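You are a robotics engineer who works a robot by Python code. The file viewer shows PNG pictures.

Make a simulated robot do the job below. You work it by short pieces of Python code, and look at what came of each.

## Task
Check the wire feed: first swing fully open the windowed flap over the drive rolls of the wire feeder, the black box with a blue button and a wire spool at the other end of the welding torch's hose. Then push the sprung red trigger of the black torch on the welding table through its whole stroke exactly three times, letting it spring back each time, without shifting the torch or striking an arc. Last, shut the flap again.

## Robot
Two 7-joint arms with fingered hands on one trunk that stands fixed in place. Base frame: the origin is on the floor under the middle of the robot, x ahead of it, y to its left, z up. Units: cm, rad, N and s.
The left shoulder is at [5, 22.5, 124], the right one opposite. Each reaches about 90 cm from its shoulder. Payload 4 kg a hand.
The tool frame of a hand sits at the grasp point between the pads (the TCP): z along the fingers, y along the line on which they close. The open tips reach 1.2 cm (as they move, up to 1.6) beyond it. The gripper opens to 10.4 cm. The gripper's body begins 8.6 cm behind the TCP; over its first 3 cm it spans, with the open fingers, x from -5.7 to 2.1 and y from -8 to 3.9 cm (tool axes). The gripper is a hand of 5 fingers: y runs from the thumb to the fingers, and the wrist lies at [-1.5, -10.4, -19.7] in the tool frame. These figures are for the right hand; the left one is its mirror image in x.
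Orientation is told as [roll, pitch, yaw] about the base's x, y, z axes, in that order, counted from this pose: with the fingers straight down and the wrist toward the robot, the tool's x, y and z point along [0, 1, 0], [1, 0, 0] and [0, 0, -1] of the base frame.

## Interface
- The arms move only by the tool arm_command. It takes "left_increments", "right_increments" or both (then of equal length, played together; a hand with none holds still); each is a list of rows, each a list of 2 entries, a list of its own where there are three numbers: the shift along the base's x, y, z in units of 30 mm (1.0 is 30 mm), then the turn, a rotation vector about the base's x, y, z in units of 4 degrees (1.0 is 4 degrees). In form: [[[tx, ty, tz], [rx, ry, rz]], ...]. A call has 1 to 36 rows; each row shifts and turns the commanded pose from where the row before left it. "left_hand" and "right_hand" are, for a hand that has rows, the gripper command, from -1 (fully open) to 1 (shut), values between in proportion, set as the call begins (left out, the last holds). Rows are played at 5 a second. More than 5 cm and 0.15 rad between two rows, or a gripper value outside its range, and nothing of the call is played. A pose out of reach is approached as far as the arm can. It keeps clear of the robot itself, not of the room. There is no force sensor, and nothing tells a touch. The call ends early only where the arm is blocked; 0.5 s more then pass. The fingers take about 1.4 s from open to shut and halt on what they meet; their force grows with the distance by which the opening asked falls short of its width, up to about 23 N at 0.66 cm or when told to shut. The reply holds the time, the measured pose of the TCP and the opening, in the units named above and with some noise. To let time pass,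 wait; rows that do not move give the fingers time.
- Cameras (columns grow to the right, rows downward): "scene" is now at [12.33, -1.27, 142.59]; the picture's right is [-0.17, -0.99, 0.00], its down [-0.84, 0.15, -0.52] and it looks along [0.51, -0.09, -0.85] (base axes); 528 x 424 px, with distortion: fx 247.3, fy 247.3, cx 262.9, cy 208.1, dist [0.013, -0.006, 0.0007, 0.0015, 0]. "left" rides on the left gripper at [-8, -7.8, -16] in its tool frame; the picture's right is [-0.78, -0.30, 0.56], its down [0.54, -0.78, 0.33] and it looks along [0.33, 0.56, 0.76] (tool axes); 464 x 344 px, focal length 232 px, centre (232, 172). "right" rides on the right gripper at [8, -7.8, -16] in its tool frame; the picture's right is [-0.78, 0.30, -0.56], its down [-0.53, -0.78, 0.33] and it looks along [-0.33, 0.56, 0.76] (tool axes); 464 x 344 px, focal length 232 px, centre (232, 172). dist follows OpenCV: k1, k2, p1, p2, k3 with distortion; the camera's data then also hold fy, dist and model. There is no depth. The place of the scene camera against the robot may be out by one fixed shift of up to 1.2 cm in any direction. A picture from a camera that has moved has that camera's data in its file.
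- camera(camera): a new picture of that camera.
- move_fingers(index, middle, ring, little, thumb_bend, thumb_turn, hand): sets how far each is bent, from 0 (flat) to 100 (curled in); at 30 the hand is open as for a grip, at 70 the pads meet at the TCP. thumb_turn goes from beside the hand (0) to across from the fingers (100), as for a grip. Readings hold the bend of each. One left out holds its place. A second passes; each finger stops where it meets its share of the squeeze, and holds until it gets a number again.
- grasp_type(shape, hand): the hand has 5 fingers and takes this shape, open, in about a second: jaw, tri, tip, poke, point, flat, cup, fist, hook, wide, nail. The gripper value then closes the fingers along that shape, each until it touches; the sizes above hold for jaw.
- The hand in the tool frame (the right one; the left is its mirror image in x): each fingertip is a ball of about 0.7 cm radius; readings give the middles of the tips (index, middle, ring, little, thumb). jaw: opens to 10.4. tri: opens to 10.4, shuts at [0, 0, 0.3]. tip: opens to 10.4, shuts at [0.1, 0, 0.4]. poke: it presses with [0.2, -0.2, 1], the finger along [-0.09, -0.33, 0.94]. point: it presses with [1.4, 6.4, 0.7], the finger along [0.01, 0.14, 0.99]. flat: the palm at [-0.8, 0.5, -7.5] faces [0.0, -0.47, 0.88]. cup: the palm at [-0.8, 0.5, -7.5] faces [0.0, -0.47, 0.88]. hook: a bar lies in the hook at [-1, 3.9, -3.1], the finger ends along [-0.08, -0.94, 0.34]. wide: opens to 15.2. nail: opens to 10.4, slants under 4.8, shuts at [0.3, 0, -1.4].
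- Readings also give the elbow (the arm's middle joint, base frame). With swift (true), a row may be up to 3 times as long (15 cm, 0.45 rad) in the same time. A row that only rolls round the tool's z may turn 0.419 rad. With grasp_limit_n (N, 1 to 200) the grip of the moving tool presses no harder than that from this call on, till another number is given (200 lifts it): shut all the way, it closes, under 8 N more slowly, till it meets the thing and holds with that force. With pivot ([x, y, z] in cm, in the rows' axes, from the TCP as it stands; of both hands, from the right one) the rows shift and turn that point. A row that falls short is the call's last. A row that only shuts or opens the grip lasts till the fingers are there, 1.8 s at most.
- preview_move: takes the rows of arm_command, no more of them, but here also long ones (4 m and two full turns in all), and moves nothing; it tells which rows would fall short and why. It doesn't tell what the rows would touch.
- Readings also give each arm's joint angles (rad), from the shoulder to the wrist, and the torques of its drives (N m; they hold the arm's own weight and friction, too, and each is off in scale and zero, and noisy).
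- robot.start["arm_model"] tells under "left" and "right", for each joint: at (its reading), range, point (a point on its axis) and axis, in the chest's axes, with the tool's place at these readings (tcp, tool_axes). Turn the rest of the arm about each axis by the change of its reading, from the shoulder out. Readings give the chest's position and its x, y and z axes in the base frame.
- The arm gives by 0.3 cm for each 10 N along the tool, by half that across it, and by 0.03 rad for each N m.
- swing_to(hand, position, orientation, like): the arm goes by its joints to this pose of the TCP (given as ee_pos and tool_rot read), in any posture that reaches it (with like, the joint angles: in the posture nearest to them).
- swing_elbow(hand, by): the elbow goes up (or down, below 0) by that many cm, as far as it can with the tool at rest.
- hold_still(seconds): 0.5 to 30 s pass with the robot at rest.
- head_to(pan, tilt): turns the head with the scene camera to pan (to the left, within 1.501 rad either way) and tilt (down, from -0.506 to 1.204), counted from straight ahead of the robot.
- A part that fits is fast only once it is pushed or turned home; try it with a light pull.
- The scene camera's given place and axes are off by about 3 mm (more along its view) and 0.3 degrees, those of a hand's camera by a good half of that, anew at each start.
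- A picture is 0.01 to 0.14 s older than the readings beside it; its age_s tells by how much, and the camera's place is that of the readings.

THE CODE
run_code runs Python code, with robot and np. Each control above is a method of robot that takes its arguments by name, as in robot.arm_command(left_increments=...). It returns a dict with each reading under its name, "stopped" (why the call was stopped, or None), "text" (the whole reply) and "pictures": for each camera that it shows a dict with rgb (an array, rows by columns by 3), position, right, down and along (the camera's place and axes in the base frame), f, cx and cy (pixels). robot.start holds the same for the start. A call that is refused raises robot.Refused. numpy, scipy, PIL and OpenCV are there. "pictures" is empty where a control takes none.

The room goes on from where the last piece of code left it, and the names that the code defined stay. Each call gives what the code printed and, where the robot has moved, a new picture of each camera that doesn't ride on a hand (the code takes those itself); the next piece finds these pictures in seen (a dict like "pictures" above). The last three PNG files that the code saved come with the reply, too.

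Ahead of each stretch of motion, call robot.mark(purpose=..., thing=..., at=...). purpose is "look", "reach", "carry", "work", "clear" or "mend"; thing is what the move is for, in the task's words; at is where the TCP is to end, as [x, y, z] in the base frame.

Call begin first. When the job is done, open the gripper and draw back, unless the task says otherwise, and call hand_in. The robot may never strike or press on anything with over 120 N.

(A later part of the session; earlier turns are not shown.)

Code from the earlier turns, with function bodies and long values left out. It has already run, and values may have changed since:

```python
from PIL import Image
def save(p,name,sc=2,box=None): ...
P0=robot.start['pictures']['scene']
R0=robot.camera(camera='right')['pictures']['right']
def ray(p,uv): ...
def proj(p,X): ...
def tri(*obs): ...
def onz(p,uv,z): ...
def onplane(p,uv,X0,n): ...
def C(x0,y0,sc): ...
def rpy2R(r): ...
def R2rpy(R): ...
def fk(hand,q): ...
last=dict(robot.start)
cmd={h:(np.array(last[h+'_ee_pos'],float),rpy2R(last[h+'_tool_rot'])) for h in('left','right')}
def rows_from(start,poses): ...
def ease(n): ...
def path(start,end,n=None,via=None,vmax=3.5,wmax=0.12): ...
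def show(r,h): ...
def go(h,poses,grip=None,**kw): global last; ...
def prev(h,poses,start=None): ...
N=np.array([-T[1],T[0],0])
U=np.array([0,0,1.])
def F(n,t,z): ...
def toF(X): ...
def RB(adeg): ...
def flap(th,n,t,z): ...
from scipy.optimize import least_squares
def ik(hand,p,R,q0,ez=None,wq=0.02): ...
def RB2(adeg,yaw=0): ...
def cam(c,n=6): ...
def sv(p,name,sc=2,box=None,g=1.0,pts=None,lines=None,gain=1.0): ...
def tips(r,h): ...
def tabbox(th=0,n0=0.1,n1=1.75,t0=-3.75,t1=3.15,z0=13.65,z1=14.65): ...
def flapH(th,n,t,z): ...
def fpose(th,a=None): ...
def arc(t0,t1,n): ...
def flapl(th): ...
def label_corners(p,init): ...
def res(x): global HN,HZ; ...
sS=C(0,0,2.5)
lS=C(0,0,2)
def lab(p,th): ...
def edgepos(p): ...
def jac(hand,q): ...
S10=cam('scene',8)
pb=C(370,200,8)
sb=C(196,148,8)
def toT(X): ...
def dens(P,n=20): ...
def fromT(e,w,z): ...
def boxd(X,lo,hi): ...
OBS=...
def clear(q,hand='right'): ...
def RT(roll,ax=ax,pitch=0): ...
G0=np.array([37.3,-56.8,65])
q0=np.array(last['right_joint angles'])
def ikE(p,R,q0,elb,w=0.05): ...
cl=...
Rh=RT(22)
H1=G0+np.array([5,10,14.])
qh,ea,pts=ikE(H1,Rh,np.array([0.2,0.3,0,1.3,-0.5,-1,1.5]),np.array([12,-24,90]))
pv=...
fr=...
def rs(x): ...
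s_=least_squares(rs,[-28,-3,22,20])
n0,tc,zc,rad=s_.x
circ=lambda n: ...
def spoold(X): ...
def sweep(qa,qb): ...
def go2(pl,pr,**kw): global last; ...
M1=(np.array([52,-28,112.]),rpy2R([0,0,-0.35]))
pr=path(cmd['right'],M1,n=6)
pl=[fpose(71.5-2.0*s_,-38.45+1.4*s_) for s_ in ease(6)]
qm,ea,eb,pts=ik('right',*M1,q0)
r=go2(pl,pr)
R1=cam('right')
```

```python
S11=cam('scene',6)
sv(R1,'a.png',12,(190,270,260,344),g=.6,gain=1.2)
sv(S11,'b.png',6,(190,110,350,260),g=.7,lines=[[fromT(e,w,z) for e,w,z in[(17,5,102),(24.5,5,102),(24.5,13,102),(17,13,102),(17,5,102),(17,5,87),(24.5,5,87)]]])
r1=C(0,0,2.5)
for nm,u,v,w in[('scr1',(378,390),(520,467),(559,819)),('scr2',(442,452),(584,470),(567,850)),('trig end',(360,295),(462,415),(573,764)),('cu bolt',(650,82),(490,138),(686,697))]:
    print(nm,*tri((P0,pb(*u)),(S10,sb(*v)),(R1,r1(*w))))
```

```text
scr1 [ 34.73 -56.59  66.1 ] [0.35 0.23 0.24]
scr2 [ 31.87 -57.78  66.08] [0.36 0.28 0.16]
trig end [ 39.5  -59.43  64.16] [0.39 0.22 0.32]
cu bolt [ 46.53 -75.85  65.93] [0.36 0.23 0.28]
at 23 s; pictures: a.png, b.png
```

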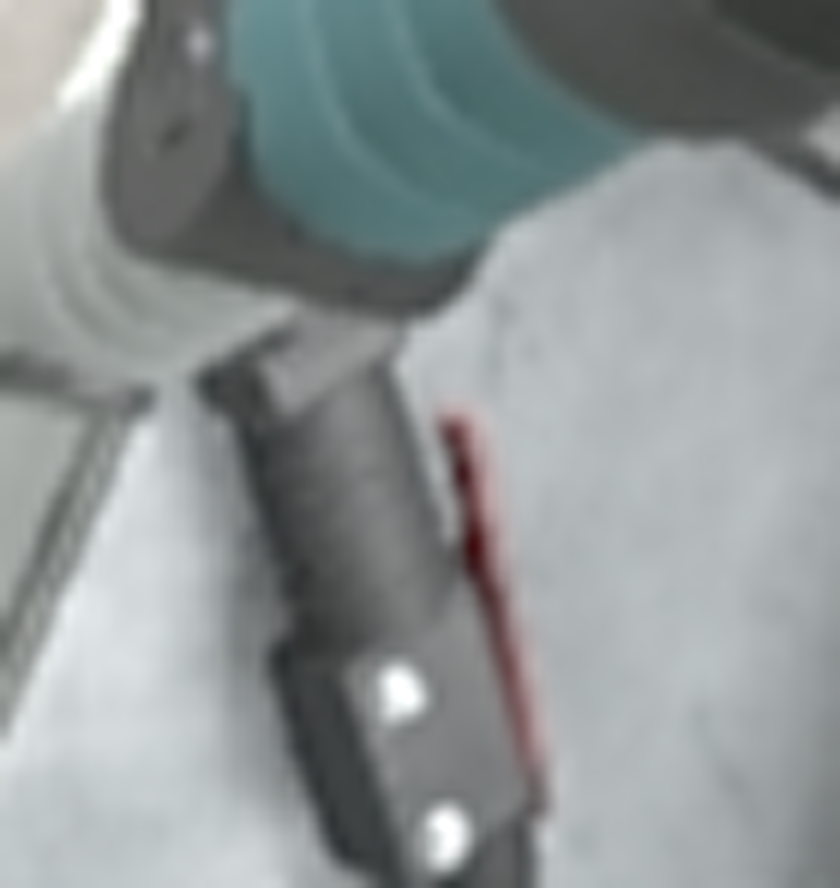

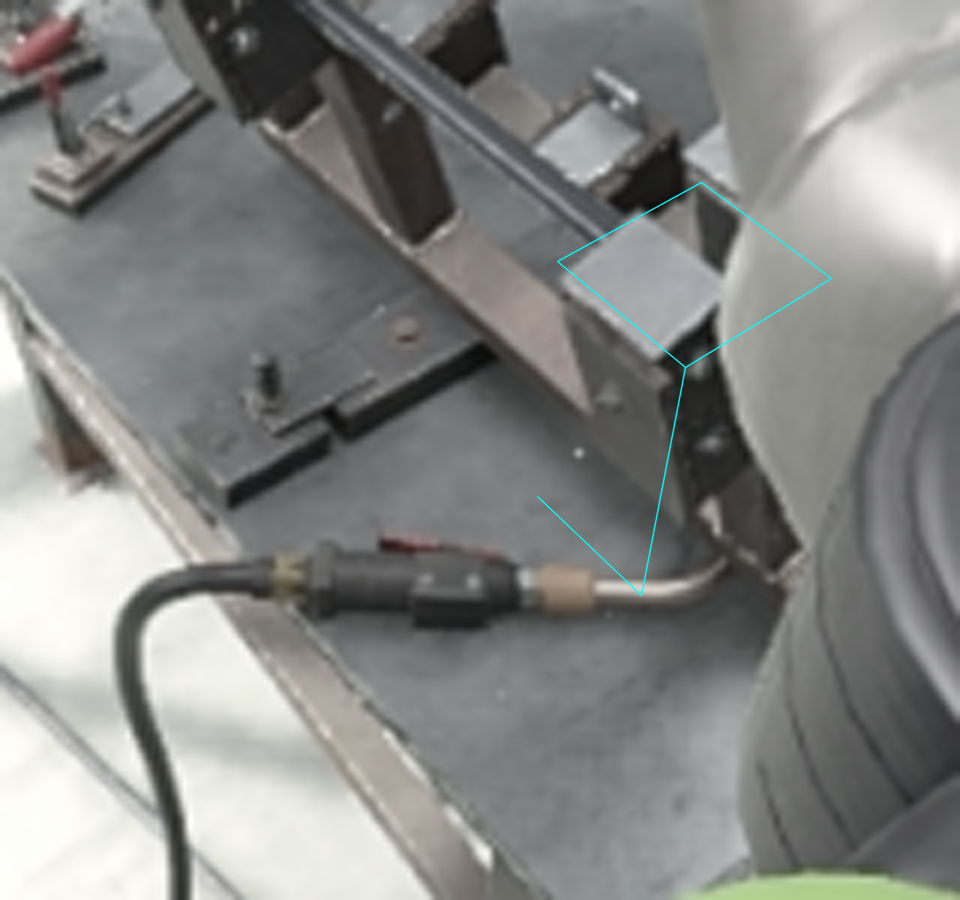

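```python
G0=np.array([37.6,-57.0,64.4]);Rh=RT(22);H1=G0+np.array([4,8,13.])
qh,ea,pts=ikE(H1,Rh,qh,np.array([12,-24,90]));print(qh,pts[3],clear(qh))
qa=np.array(last['right_joint angles']);print([clear(qa+(qh-qa)*s_)[0] for s_ in np.linspace(0,1,11)])
r=robot.swing_to(hand='right',position=[float(v) for v in H1],orientation=[float(v) for v in R2rpy(Rh)],like=[float(v) for v in qh])
last=r;cmd['right']=(H1,Rh);show(r,'right');show(r,'left')
R2=cam('right');sv(R2,'a.png',2.5,g=.8);sv(R2,'b.png',8,(140,150,290,290),g=.6,gain=1.2)
```

```text
[ 0.16  0.02  0.4   1.68 -0.7  -1.48  0.48] [ 12.25 -24.09  89.73] (np.float64(8.7), 'hand-tube')
[np.float64(16.4), np.float64(14.0), np.float64(11.0), np.float64(8.0), np.float64(5.7), np.float64(5.1), np.float64(6.3), np.float64(8.0), np.float64(9.9), np.float64(12.2), np.float64(8.7)]
t 27.0 stopped None
  ee_pos [41.66, -49.05, 77.48]
  tool_rot [-0.386, 0.0, -1.083]
  finger_gap 10.4
  bend [30.0, 30.0, 30.0, 30.0, 30.0, 97.0]
  fingertips [[0.57, 5.74, 0.25], [-1.15, 5.87, 0.38], [-2.78, 5.92, 0.1], [-4.26, 5.7, -1.97], [-0.03, -5.92, 0.14]]
  joint angles [0.119, 0.127, 0.298, 1.676, -0.607, -1.557, 0.576]
  joint torques [8.09, 7.77, 0.96, 6.46, -0.5, 0.26, 0.21]
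  elbow [11.02, -27.43, 89.7]
  err [ 0.06 -0.05  0.08] [-0.05  0.1  -0.02]
t 27.0 stopped None
  ee_pos [48.99, 24.64, 91.81]
  tool_rot [2.219, 0.001, -2.004]
  finger_gap 6.2
  bend [46.0, 100.0, 100.0, 100.0, 47.0, 100.0]
  fingertips [[-0.08, 3.82, 0.4], [0.86, -0.3, -5.87], [2.44, -0.43, -6.63], [3.65, -0.56, -7.1], [0.04, -4.15, 0.32]]
  joint angles [0.01, 0.44, -0.045, 1.258, -0.546, 1.471, -0.82]
  joint torques [5.08, 6.25, 3.56, 8.92, 1.37, 0.56, 0.36]
  elbow [7.24, 37.21, 92.09]
  err [ 0.06 -0.04  0.06] [ 0.01 -0.11 -0.06]
at 27 s; pictures: scene, a.png, b.png
```

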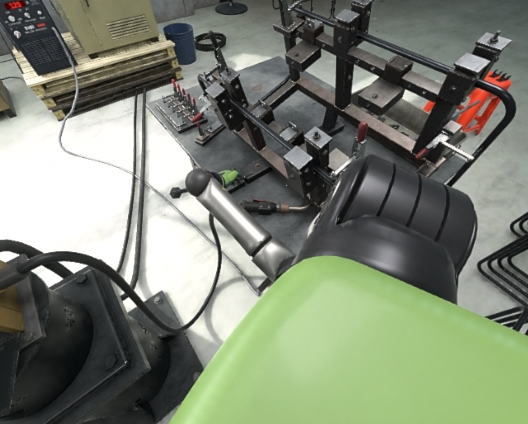

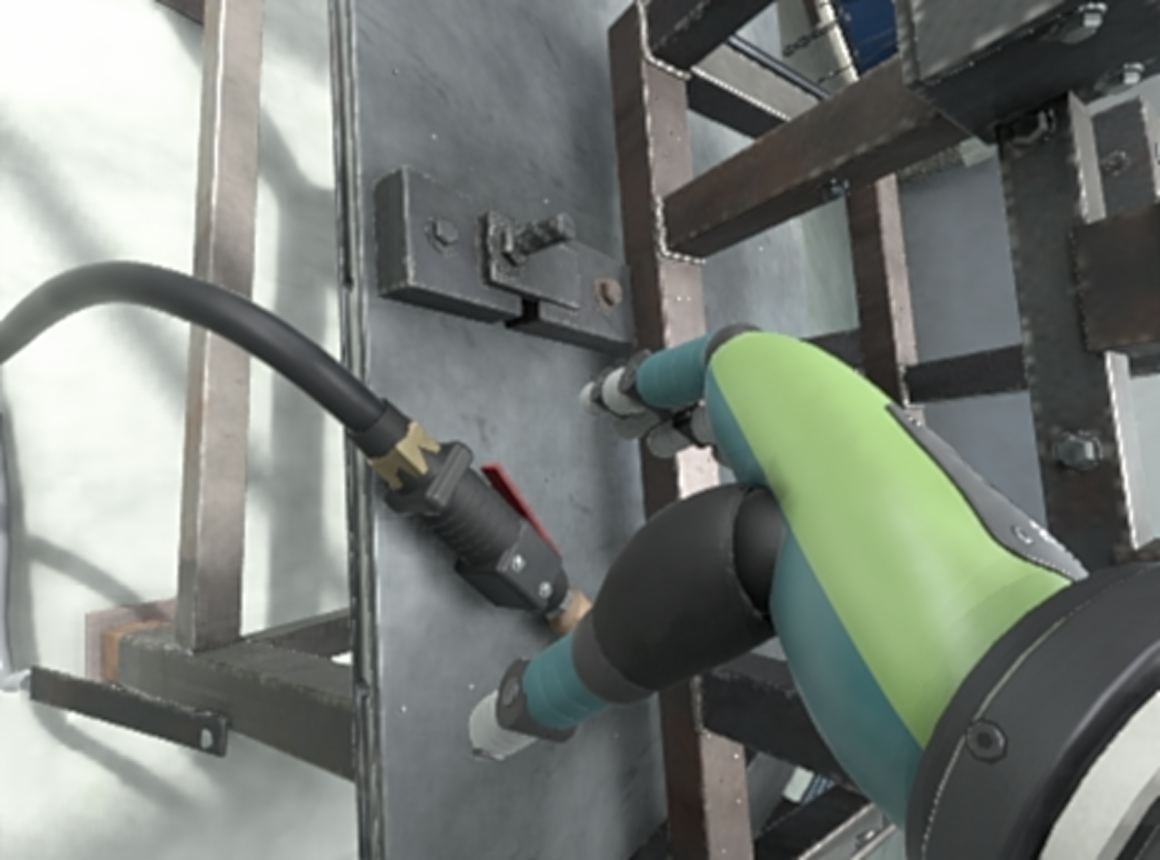

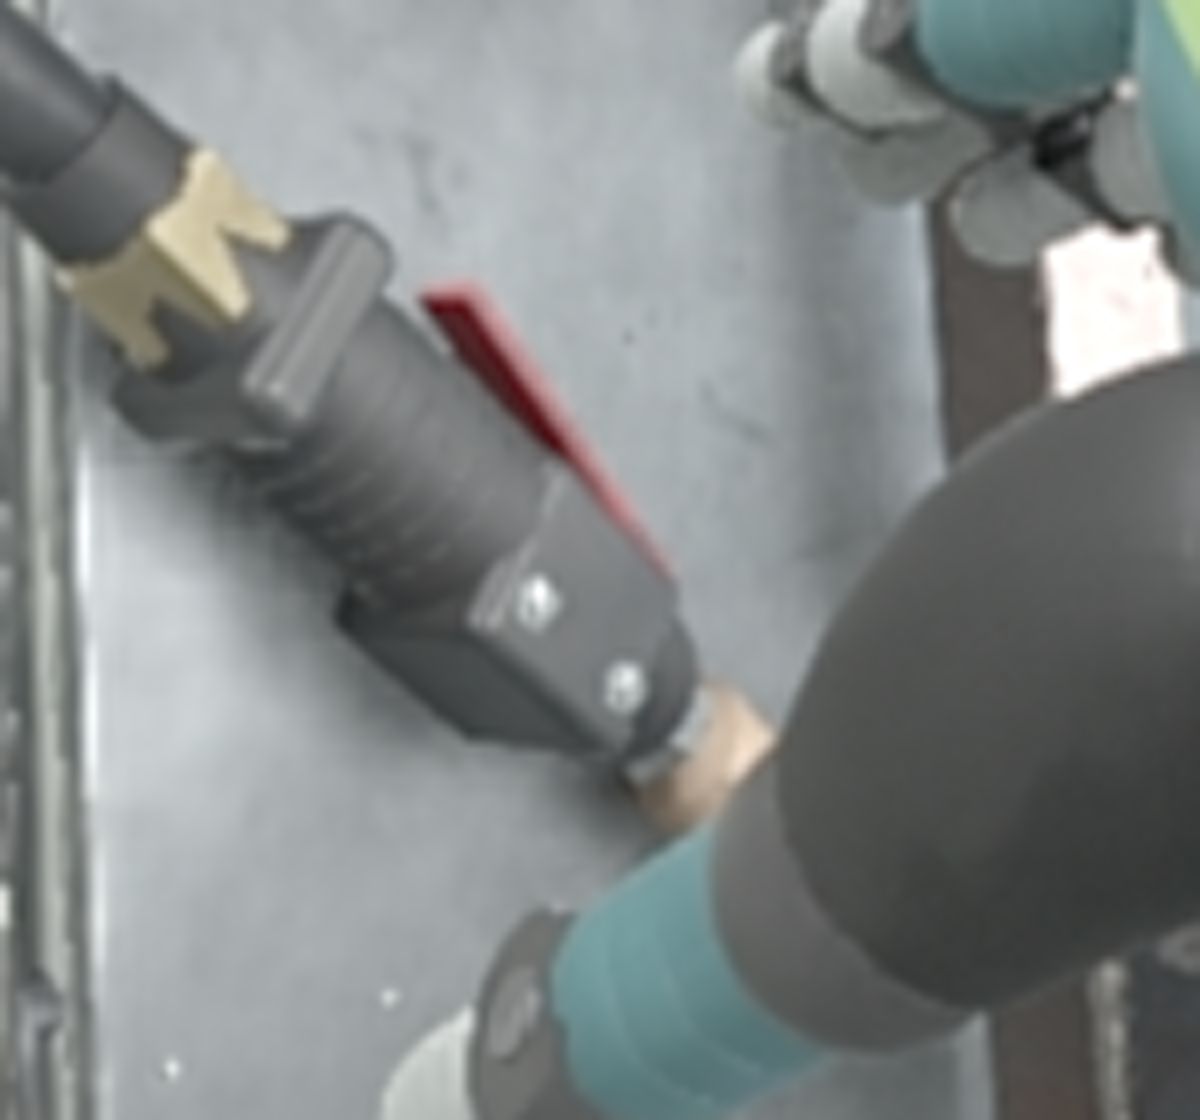

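```python
q1=C(190,270,12);q2=C(140,150,8)
PT={}
for nm,u,v,w in[('scr1',(400,690),(535,600),(520,467)),('scr2',(445,835),(622,685),(584,470)),('trig top',(465,412),(466,287),(462,410)),('blk tnr',(340,665),(470,615),(503,482)),('blk tfr',(465,575),(565,462),None),('blk bnr',(272,650),(335,620),(503,530)),('blk bnf',(325,850),(470,738),(600,533)),('blk tff',(535,800),(678,582),None),('blk tnf',None,(615,752),(603,487)),('speck',None,(390,997),(620,622))]:
    o=''
    if u: X,e=tri((R1,q1(*u)),(R2,q2(*v)));o+=f'R1R2 {X} {e[0]:.2f} ';PT[nm]=X
    if w: X,e=tri((S10,sb(*w)),(R2,q2(*v)));o+=f'S R2 {X} {e[0]:.2f}'
    print(nm,o)
r2=C(0,0,2.5)
print('cu bolt',tri((R1,r1(686,697)),(R2,r2(608,292))),tri((S10,sb(490,138)),(R2,r2(608,292))))
print('speck P0',tri((P0,pb(330,598)),(R2,q2(390,997))))
```

```text
scr1 R1R2 [ 34.61 -57.32  65.4 ] 0.09 S R2 [ 35.03 -56.78  66.  ] 0.07
scr2 R1R2 [ 31.78 -58.63  65.36] 0.10 S R2 [ 32.24 -58.1   65.91] 0.08
trig top R1R2 [ 39.87 -59.89  63.99] 0.16 S R2 [ 39.97 -59.9   64.02] 0.08
blk tnr R1R2 [ 35.17 -55.94  65.12] 0.13 S R2 [ 35.46 -55.78  65.56] 0.04
blk tfr R1R2 [ 36.88 -58.4   66.33] 0.11 
blk bnr R1R2 [ 34.76 -56.38  61.05] 0.01 S R2 [ 35.34 -55.49  62.11] 0.08
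blk bnf R1R2 [ 30.85 -57.84  61.49] 0.07 S R2 [ 31.05 -57.66  61.78] 0.03
blk tff R1R2 [ 32.16 -61.41  64.99] 0.22 
blk tnf S R2 [ 31.03 -57.71  65.6 ] 0.01
speck S R2 [ 28.01 -53.69  61.46] 0.08
cu bolt (array([ 46.74, -76.56,  65.64]), array([0.2, 0.2])) (array([ 46.9 , -75.99,  65.89]), array([0.12, 0.12]))
speck P0 (array([ 27.78, -53.73,  61.08]), array([0.26, 0.26]))
at 27 s; pictures: none, as the robot has not moved
```

```python
A=np.array([0.905,0.425,0]);A/=np.linalg.norm(A);Y=np.array([A[1],-A[0],0])
B0=np.array([35.3,-55.9,0])
def K(a,y,z): return B0+a*A+y*Y+z*U
def toK(X): X=np.array(X)-B0;return np.array([X@A,X@Y,X[2]])
for k,v in PT.items():print(k,toK(v))
Rt=RT(22,A)
H2=K(1.7,2.4,63.6)-5.0*Rt[:,2]
ps=path(cmd['right'],(H2,Rt),n=8,via=[H2+np.array([0.8,1.5,4])])
q=np.array(last['right_joint angles'])
for p,R in ps+[(K(1.7,2.4,63.8),Rt)]:
    q,ea,eb,pts=ik('right',p,R,q);print(p,pts[3],clear(q))
r=robot.grasp_type(shape='tip',hand='right')
r=go('right',ps,grip=-0.6)
R3=cam('right');sv(R3,'a.png',2.5,g=.8);sv(R3,'b.png',7,(130,130,300,300),g=.6,gain=1.2,pts=tips(r,'right')[[0,4]])
print([toK(x) for x in tips(r,'right')])
```

```text
scr1 [-1.23  0.99 65.4 ]
scr2 [-4.34  0.97 65.36]
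trig top [ 2.44  5.55 63.99]
blk tnr [-0.13 -0.02 65.12]
blk tfr [ 0.37  2.93 66.33]
blk bnr [-0.69  0.21 61.05]
blk bnf [-4.86 -0.14 61.49]
blk tff [-5.18  3.65 64.99]
[ 41.39 -49.98  76.54] [ 10.82 -27.93  89.86] (np.float64(8.4), 'hand-tube')
[ 41.11 -51.27  75.35] [ 10.66 -28.48  89.92] (np.float64(8.2), 'hand-tube')
[ 40.79 -52.64  73.97] [ 10.54 -29.08  90.01] (np.float64(8.0), 'hand-tube')
[ 40.47 -53.92  72.53] [ 10.48 -29.63  90.11] (np.float64(7.9), 'hand-tube')
[ 40.16 -54.97  71.14] [ 10.49 -30.08  90.21] (np.float64(7.4), 'fore-nearblk')
[ 39.9  -55.76  69.91] [ 10.55 -30.42  90.3 ] (np.float64(6.9), 'fore-nearblk')
[ 39.69 -56.27  68.92] [ 10.62 -30.64  90.36] (np.float64(6.5), 'fore-nearblk')
[ 39.55 -56.55  68.24] [ 10.68 -30.75  90.4 ] (np.float64(6.4), 'fore-nearblk')
[ 37.86 -57.35  63.8 ] [ 10.06 -31.04  90.37] (np.float64(5.4), 'fore-nearblk')
t 29.9 stopped None
  ee_pos [39.65, -56.35, 68.3]
  tool_rot [-0.386, 0.0, -1.133]
  finger_gap 8.2
  bend [38.0, 93.0, 95.0, 96.0, 38.0, 99.0]
  fingertips [[-0.03, 4.8, 0.46], [-0.88, -0.33, -4.69], [-2.53, -0.62, -5.5], [-3.67, -0.86, -6.19], [0.04, -5.0, 0.28]]
  joint angles [0.096, 0.271, 0.318, 1.34, -0.492, -1.307, 0.759]
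  joint torques [7.55, 11.89, 1.27, 6.13, -0.5, 0.19, 0.26]
  elbow [10.37, -32.32, 90.87]
  err [0.1  0.2  0.06] [-0.05  0.11 -0.07]
[array([ 3.54,  7.06, 67.89]), array([ 4.7 ,  1.93, 72.98]), array([ 3.47,  1.64, 74.35]), array([ 2.68,  1.4 , 75.42]), array([ 3.68, -2.74, 68.03])]
at 30 s; pictures: scene, a.png, b.png
```

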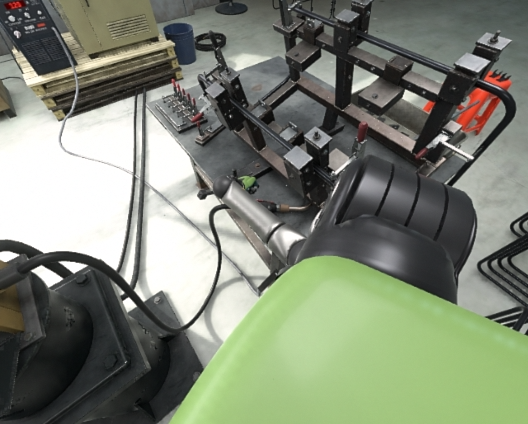

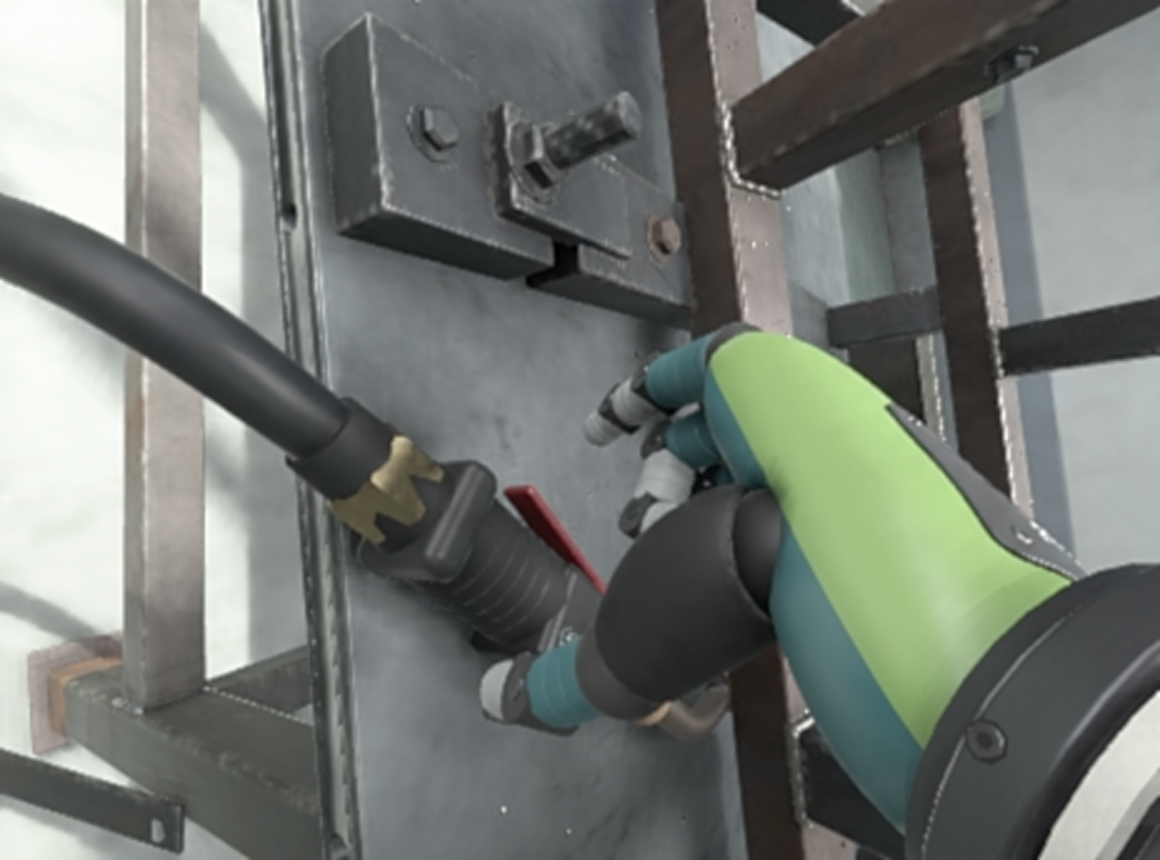

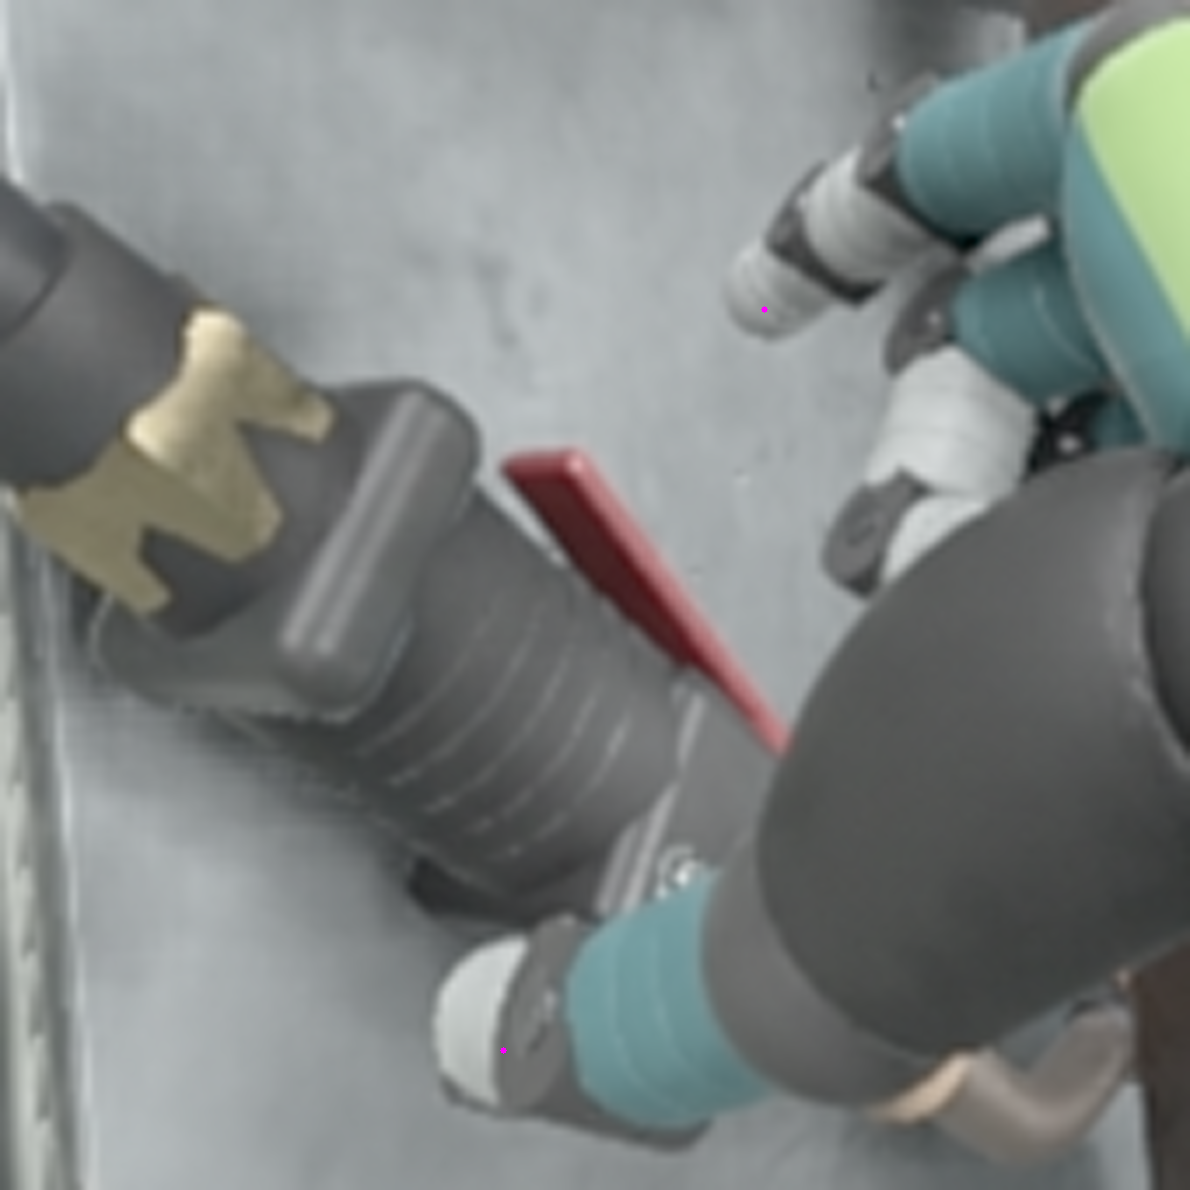

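```python
q3=C(130,130,7)
for nm,ob in[('scr1',[(R1,q1(400,690)),(R2,q2(535,600)),(R3,q3(678,868)),(S10,sb(520,467))]),
 ('lev top',[(R1,q1(465,412)),(R2,q2(468,287)),(R3,q3(575,453)),(S10,sb(462,410))]),
 ('lev bot',[(R1,q1(447,425)),(R2,q2(422,297)),(R3,q3(506,462)),(S10,sb(460,428))]),
 ('blk tfr',[(R1,q1(465,575)),(R2,q2(565,462)),(R3,q3(697,672))]),
 ('blk bnr',[(R1,q1(272,650)),(R2,q2(335,620)),(R3,q3(408,885)),(S10,sb(503,530))]),
 ('speck',[(P0,pb(330,598)),(R2,q2(390,997)),(R3,r2(503,810)),(S10,sb(620,622))])]:
    X,e=tri(*ob);print(nm,'all',toK(X),e)
    X,e=tri(*ob[1:3]);print('      R2R3',toK(X),e)
    X,e=tri(ob[0],ob[2]);print('      R1R3',toK(X),e)
def box(a0,a1,y0,y1,z0,z1):
    return [[K(a0,y0,z),K(a1,y0,z),K(a1,y1,z),K(a0,y1,z),K(a0,y0,z)] for z in(z0,z1)]+[[K(a_,y_,z0),K(a_,y_,z1)] for a_ in(a0,a1) for y_ in(y0,y1)]
def cyl(a_,yc,zc,r_): return [K(a_,yc+r_*np.cos(t),zc+r_*np.sin(t)) for t in np.linspace(0,6.29,40)]
def model(yc=1.8,zc=63.6,r_=1.8,ye=5.5,ae=2.6,hl=.7):
    return box(-4.8,0,yc-1.85,yc+1.85,zc-2,zc+2)+[cyl(a_,yc,zc,r_) for a_ in(0,1.7,4)]+[[K(ae,ye,zc+hl),K(ae,ye,zc-hl),K(-4.8,4,zc-hl),K(-4.8,4,zc+hl),K(ae,ye,zc+hl)]]
sv(R3,'a.png',7,(130,130,300,300),g=.6,gain=1.2,lines=model());sv(R2,'b.png',10,(140,160,250,260),g=.6,gain=1.2,lines=model());sv(R1,'c.png',12,(190,280,260,344),g=.6,gain=1.2,lines=model())
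```

```text
scr1 all [-0.73  0.7  65.99] [0.23 0.09 0.11 0.14]
      R2R3 [-0.68  0.78 66.01] [0.02 0.02]
      R1R3 [-1.14  0.88 65.62] [0.09 0.09]
lev top all [ 2.52  5.47 64.23] [0.2  0.14 0.19 0.1 ]
      R2R3 [ 3.3   4.99 65.17] [0.05 0.05]
      R1R3 [ 2.58  5.35 64.42] [0.19 0.19]
lev bot all [ 2.46  5.36 63.04] [0.42 0.16 0.17 0.27]
      R2R3 [ 2.67  5.39 63.19] [0.02 0.02]
      R1R3 [ 1.59  6.07 61.92] [0.13 0.13]
blk tfr all [ 0.19  3.17 66.02] [0.17 0.1  0.12]
      R2R3 [-0.5   3.65 65.41] [0. 0.]
      R1R3 [ 0.16  3.19 65.91] [0.14 0.14]
blk bnr all [ 0.05 -0.26 62.04] [0.31 0.05 0.11 0.21]
      R2R3 [-0.14 -0.11 61.73] [0.01 0.01]
      R1R3 [-0.56  0.05 61.31] [0.05 0.05]
speck all [-5.75 -5.21 61.37] [0.36 0.2  0.16 0.13]
      R2R3 [-5.23 -5.15 61.97] [0. 0.]
      R1R3 [-5.87 -5.32 61.26] [0.23 0.23]
at 30 s; pictures: a.png, b.png, c.png
```

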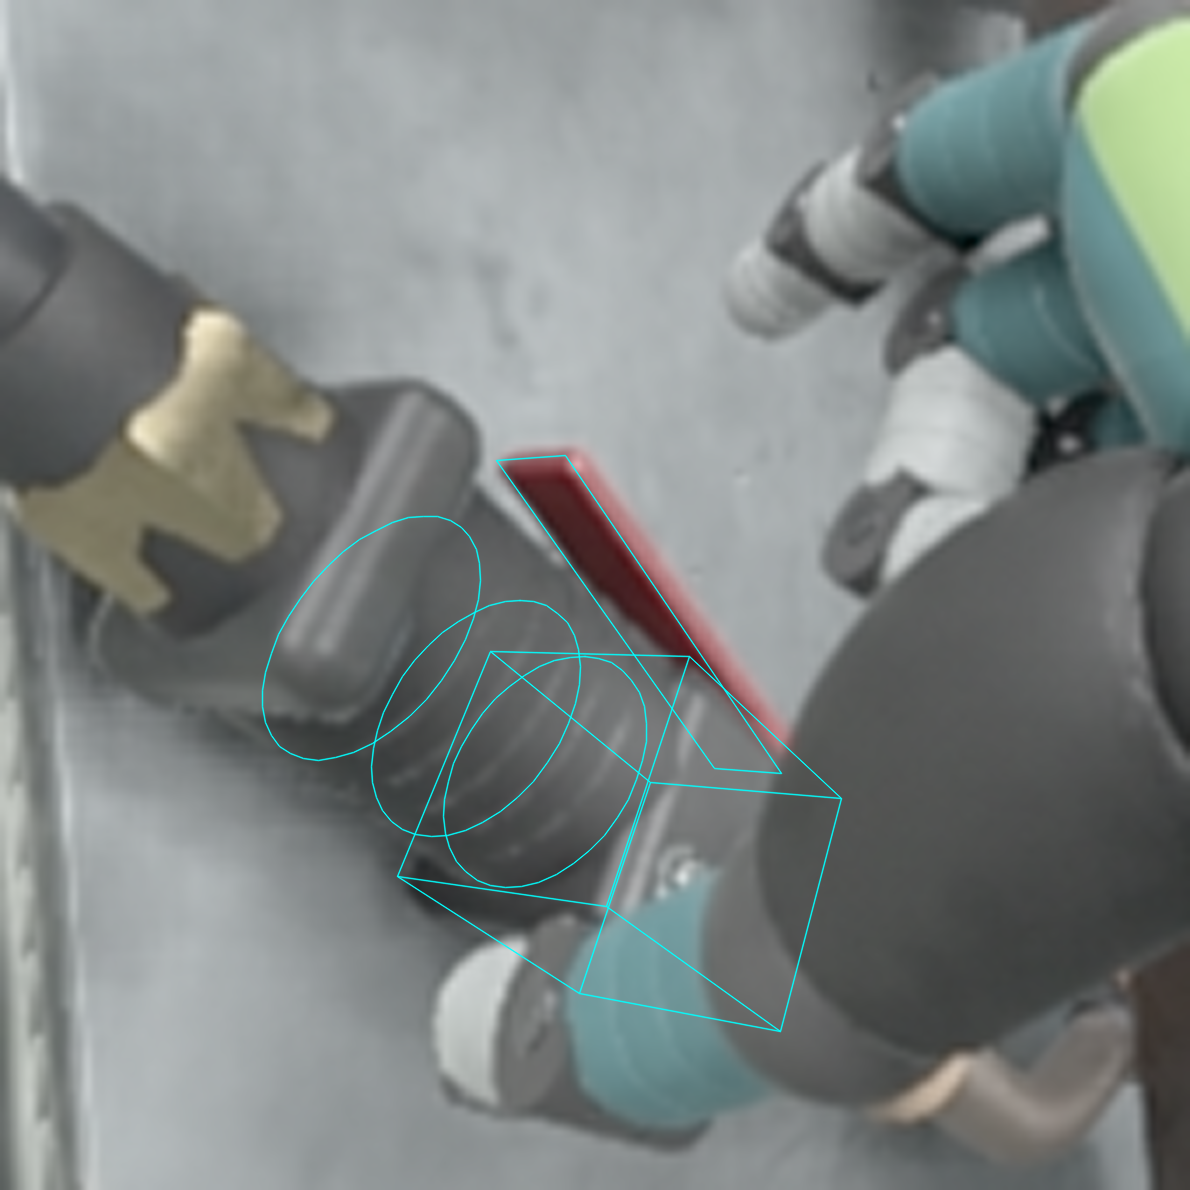

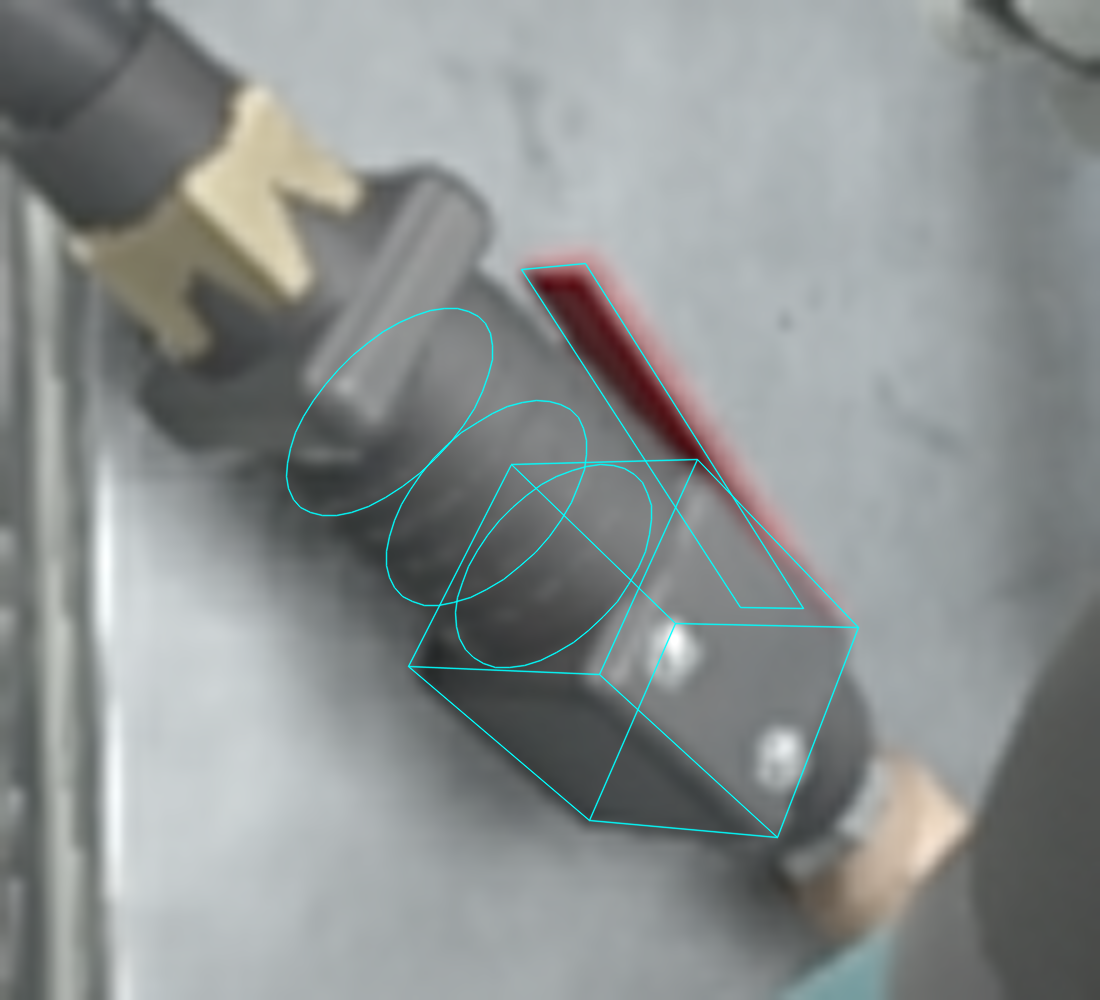

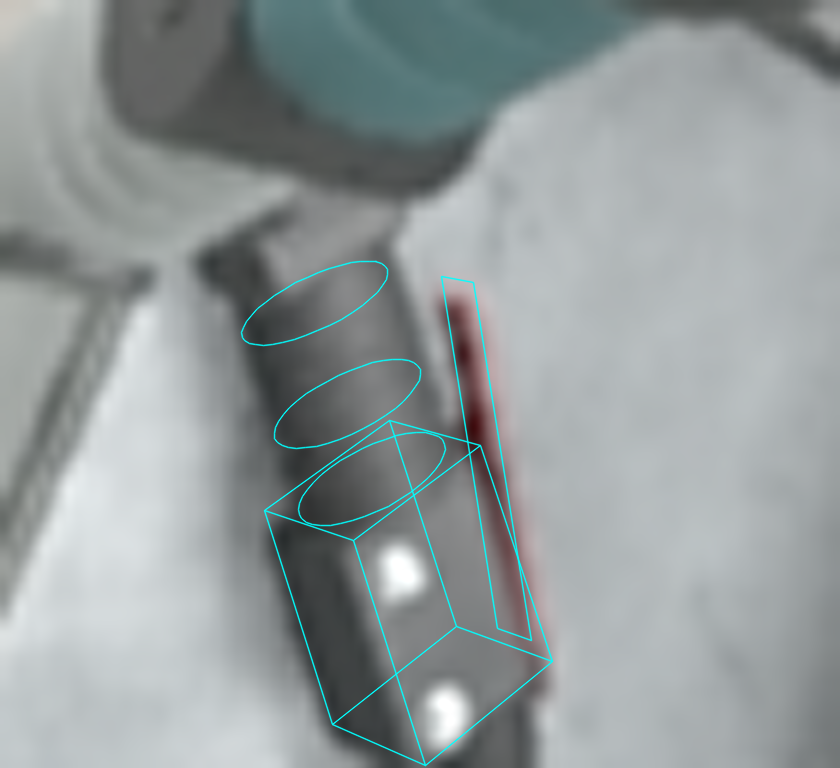

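```python
GP=K(1.4,2.82,63.72)-0.37*Rt[:,2]
ps=path(cmd['right'],(GP,Rt),n=7,via=[GP-2.5*Rt[:,2]])
r=go('right',ps,grip=-0.27)
print([toK(x) for x in tips(r,'right')])
R4=cam('right');S12=cam('scene')
MD=dict(yc=1.75,zc=63.72,r_=1.9,ye=5.55,ae=2.5)
sv(R4,'a.png',7,(130,130,300,300),g=.6,gain=1.2,pts=tips(r,'right')[[0,4]],lines=model(**MD));sv(R4,'b.png',7,(130,130,300,300),g=.6,gain=1.2)
sv(S12,'c.png',8,(196,148,336,268),g=.7,gain=1.2)
```

```text
t 31.6 stopped None
  ee_pos [37.87, -57.86, 64.06]
  tool_rot [-0.386, 0.0, -1.133]
  finger_gap 6.39
  bend [45.0, 93.0, 95.0, 96.0, 45.0, 100.0]
  fingertips [[0.06, 3.85, 0.43], [-0.88, -0.33, -4.69], [-2.53, -0.62, -5.5], [-3.67, -0.86, -6.19], [0.01, -4.03, 0.28]]
  joint angles [0.082, 0.281, 0.328, 1.21, -0.501, -1.182, 0.819]
  joint torques [8.05, 12.76, 1.18, 5.86, -0.53, 0.13, 0.27]
  elbow [10.03, -33.09, 90.6]
  err [-0.02 -0.06 -0.  ] [-0.05  0.11 -0.07]
[array([ 1.38,  6.72, 63.64]), array([ 2.44,  2.54, 68.74]), array([ 1.22,  2.25, 70.11]), array([ 0.42,  2.01, 71.18]), array([ 1.4 , -1.16, 63.8 ])]
at 32 s; pictures: scene, a.png, b.png, c.png
```

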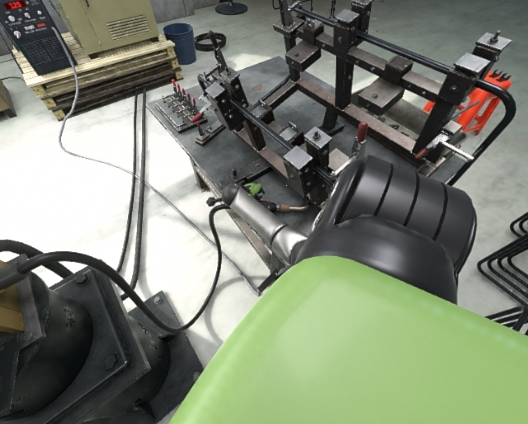

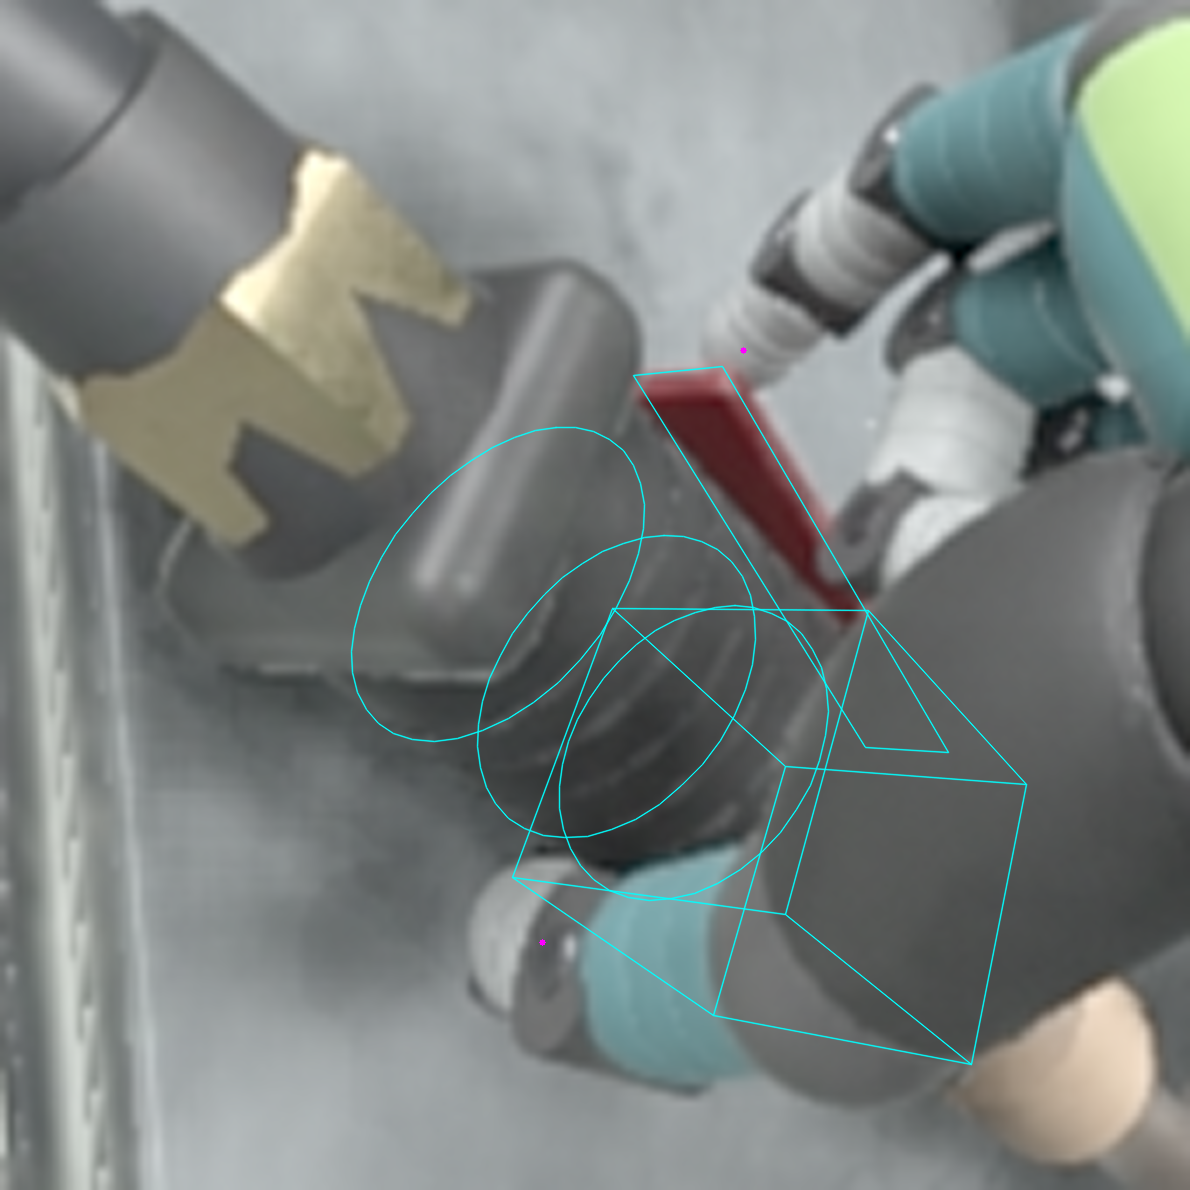

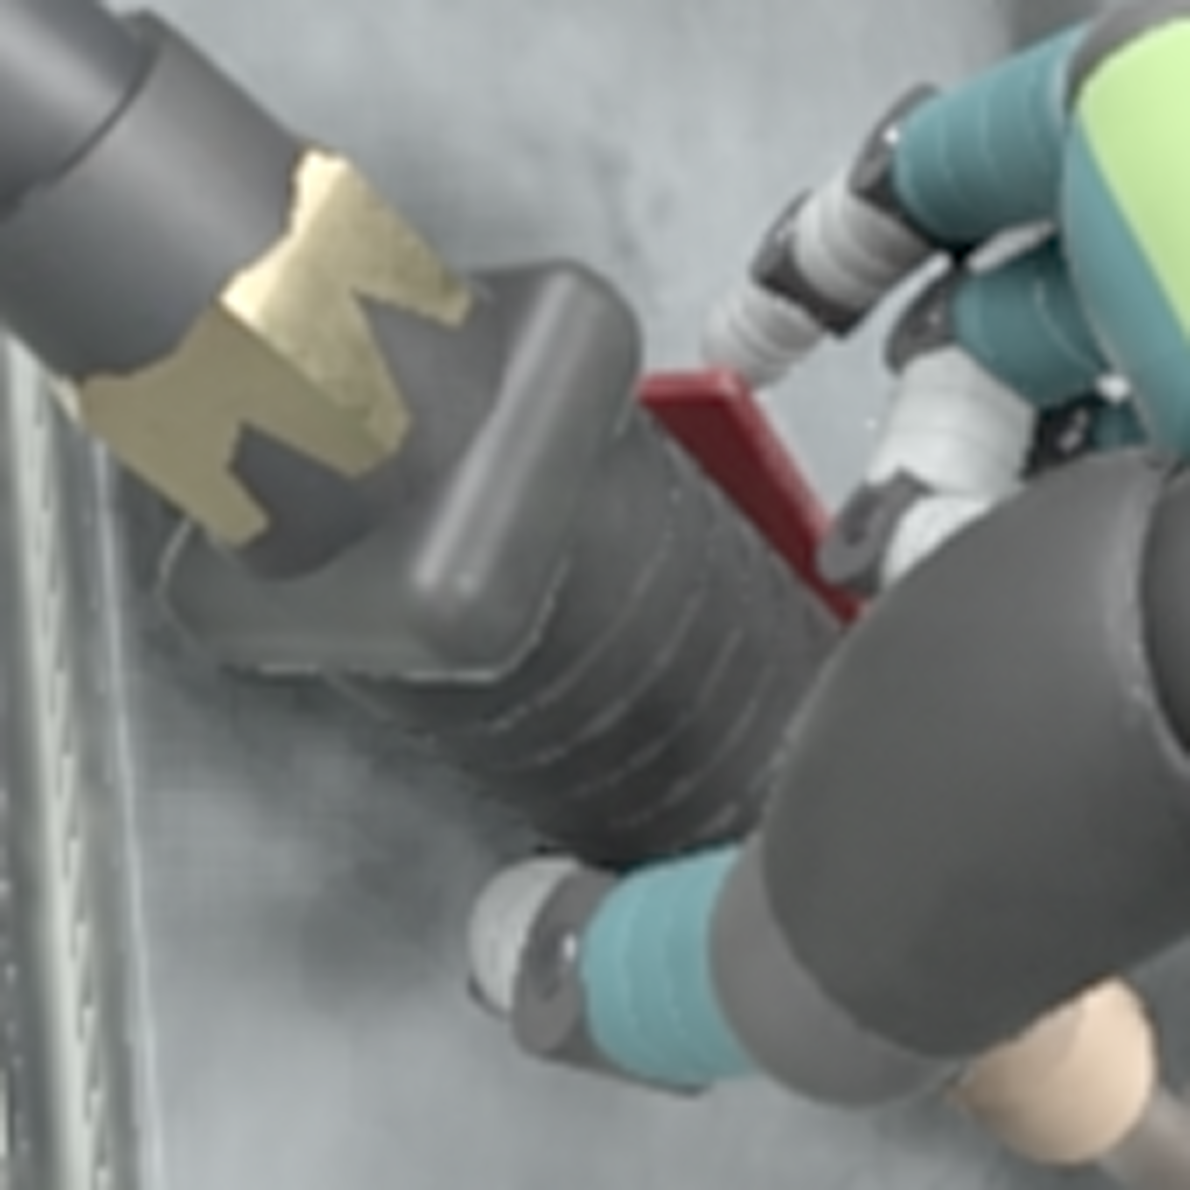

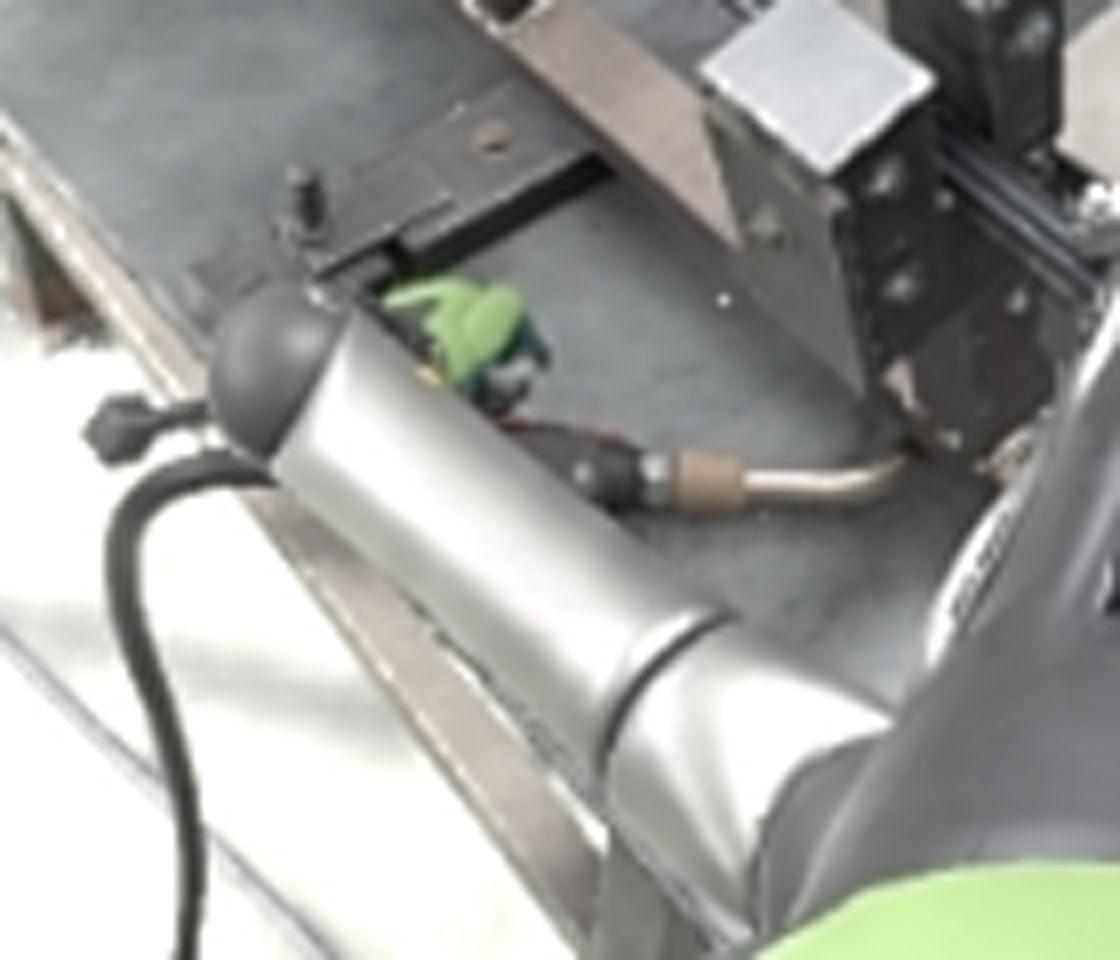

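```python
L10=cam('left',3)
def snap(c): return robot.camera(camera=c)['pictures'][c]
robot.mark(purpose='work',thing='red trigger of the black torch',at=[float(v) for v in GP])
r=robot.move_fingers(hand='right',index=66,thumb_bend=47);last=r;show(r,'right')
R5=snap('right');L11=snap('left')
print([toK(x) for x in tips(r,'right')[[0,4]]])
sv(R5,'a.png',7,(130,130,300,300),g=.6,gain=1.2,pts=tips(r,'right')[[0,4]],lines=model(**MD))
def side(ps,name,sc,box,**k):
    ims=[]
    for p in ps: sv(p,'_t.jpg',sc,box,**k);ims.append(np.array(Image.open('_t.jpg')))
    Image.fromarray(np.concatenate(ims,1)).save(name)
side([R4,R5],'b.png',8,(190,150,280,290),g=.6,gain=1.2)
side([L10,L11],'c.png',4,(240,150,400,344),g=.8)
```

```text
t 32.9 stopped None
  ee_pos [37.98, -57.81, 64.08]
  tool_rot [-0.386, 0.0, -1.135]
  finger_gap 4.23
  bend [61.0, 93.0, 95.0, 96.0, 48.0, 100.0]
  fingertips [[0.58, 1.86, 0.49], [-0.88, -0.33, -4.69], [-2.53, -0.62, -5.5], [-3.67, -0.86, -6.19], [-0.23, -3.9, 0.32]]
  joint angles [0.084, 0.279, 0.326, 1.206, -0.503, -1.182, 0.822]
  joint torques [7.58, 13.72, 1.51, 5.93, -0.77, -0.35, -0.03]
  elbow [9.65, -32.87, 90.64]
  err [ 0.09 -0.01  0.02] [-0.05  0.11 -0.19]
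[array([ 1.96,  4.73, 63.41]), array([ 1.29, -1.03, 63.87])]
at 33 s; pictures: scene, a.png, b.png, c.png
```

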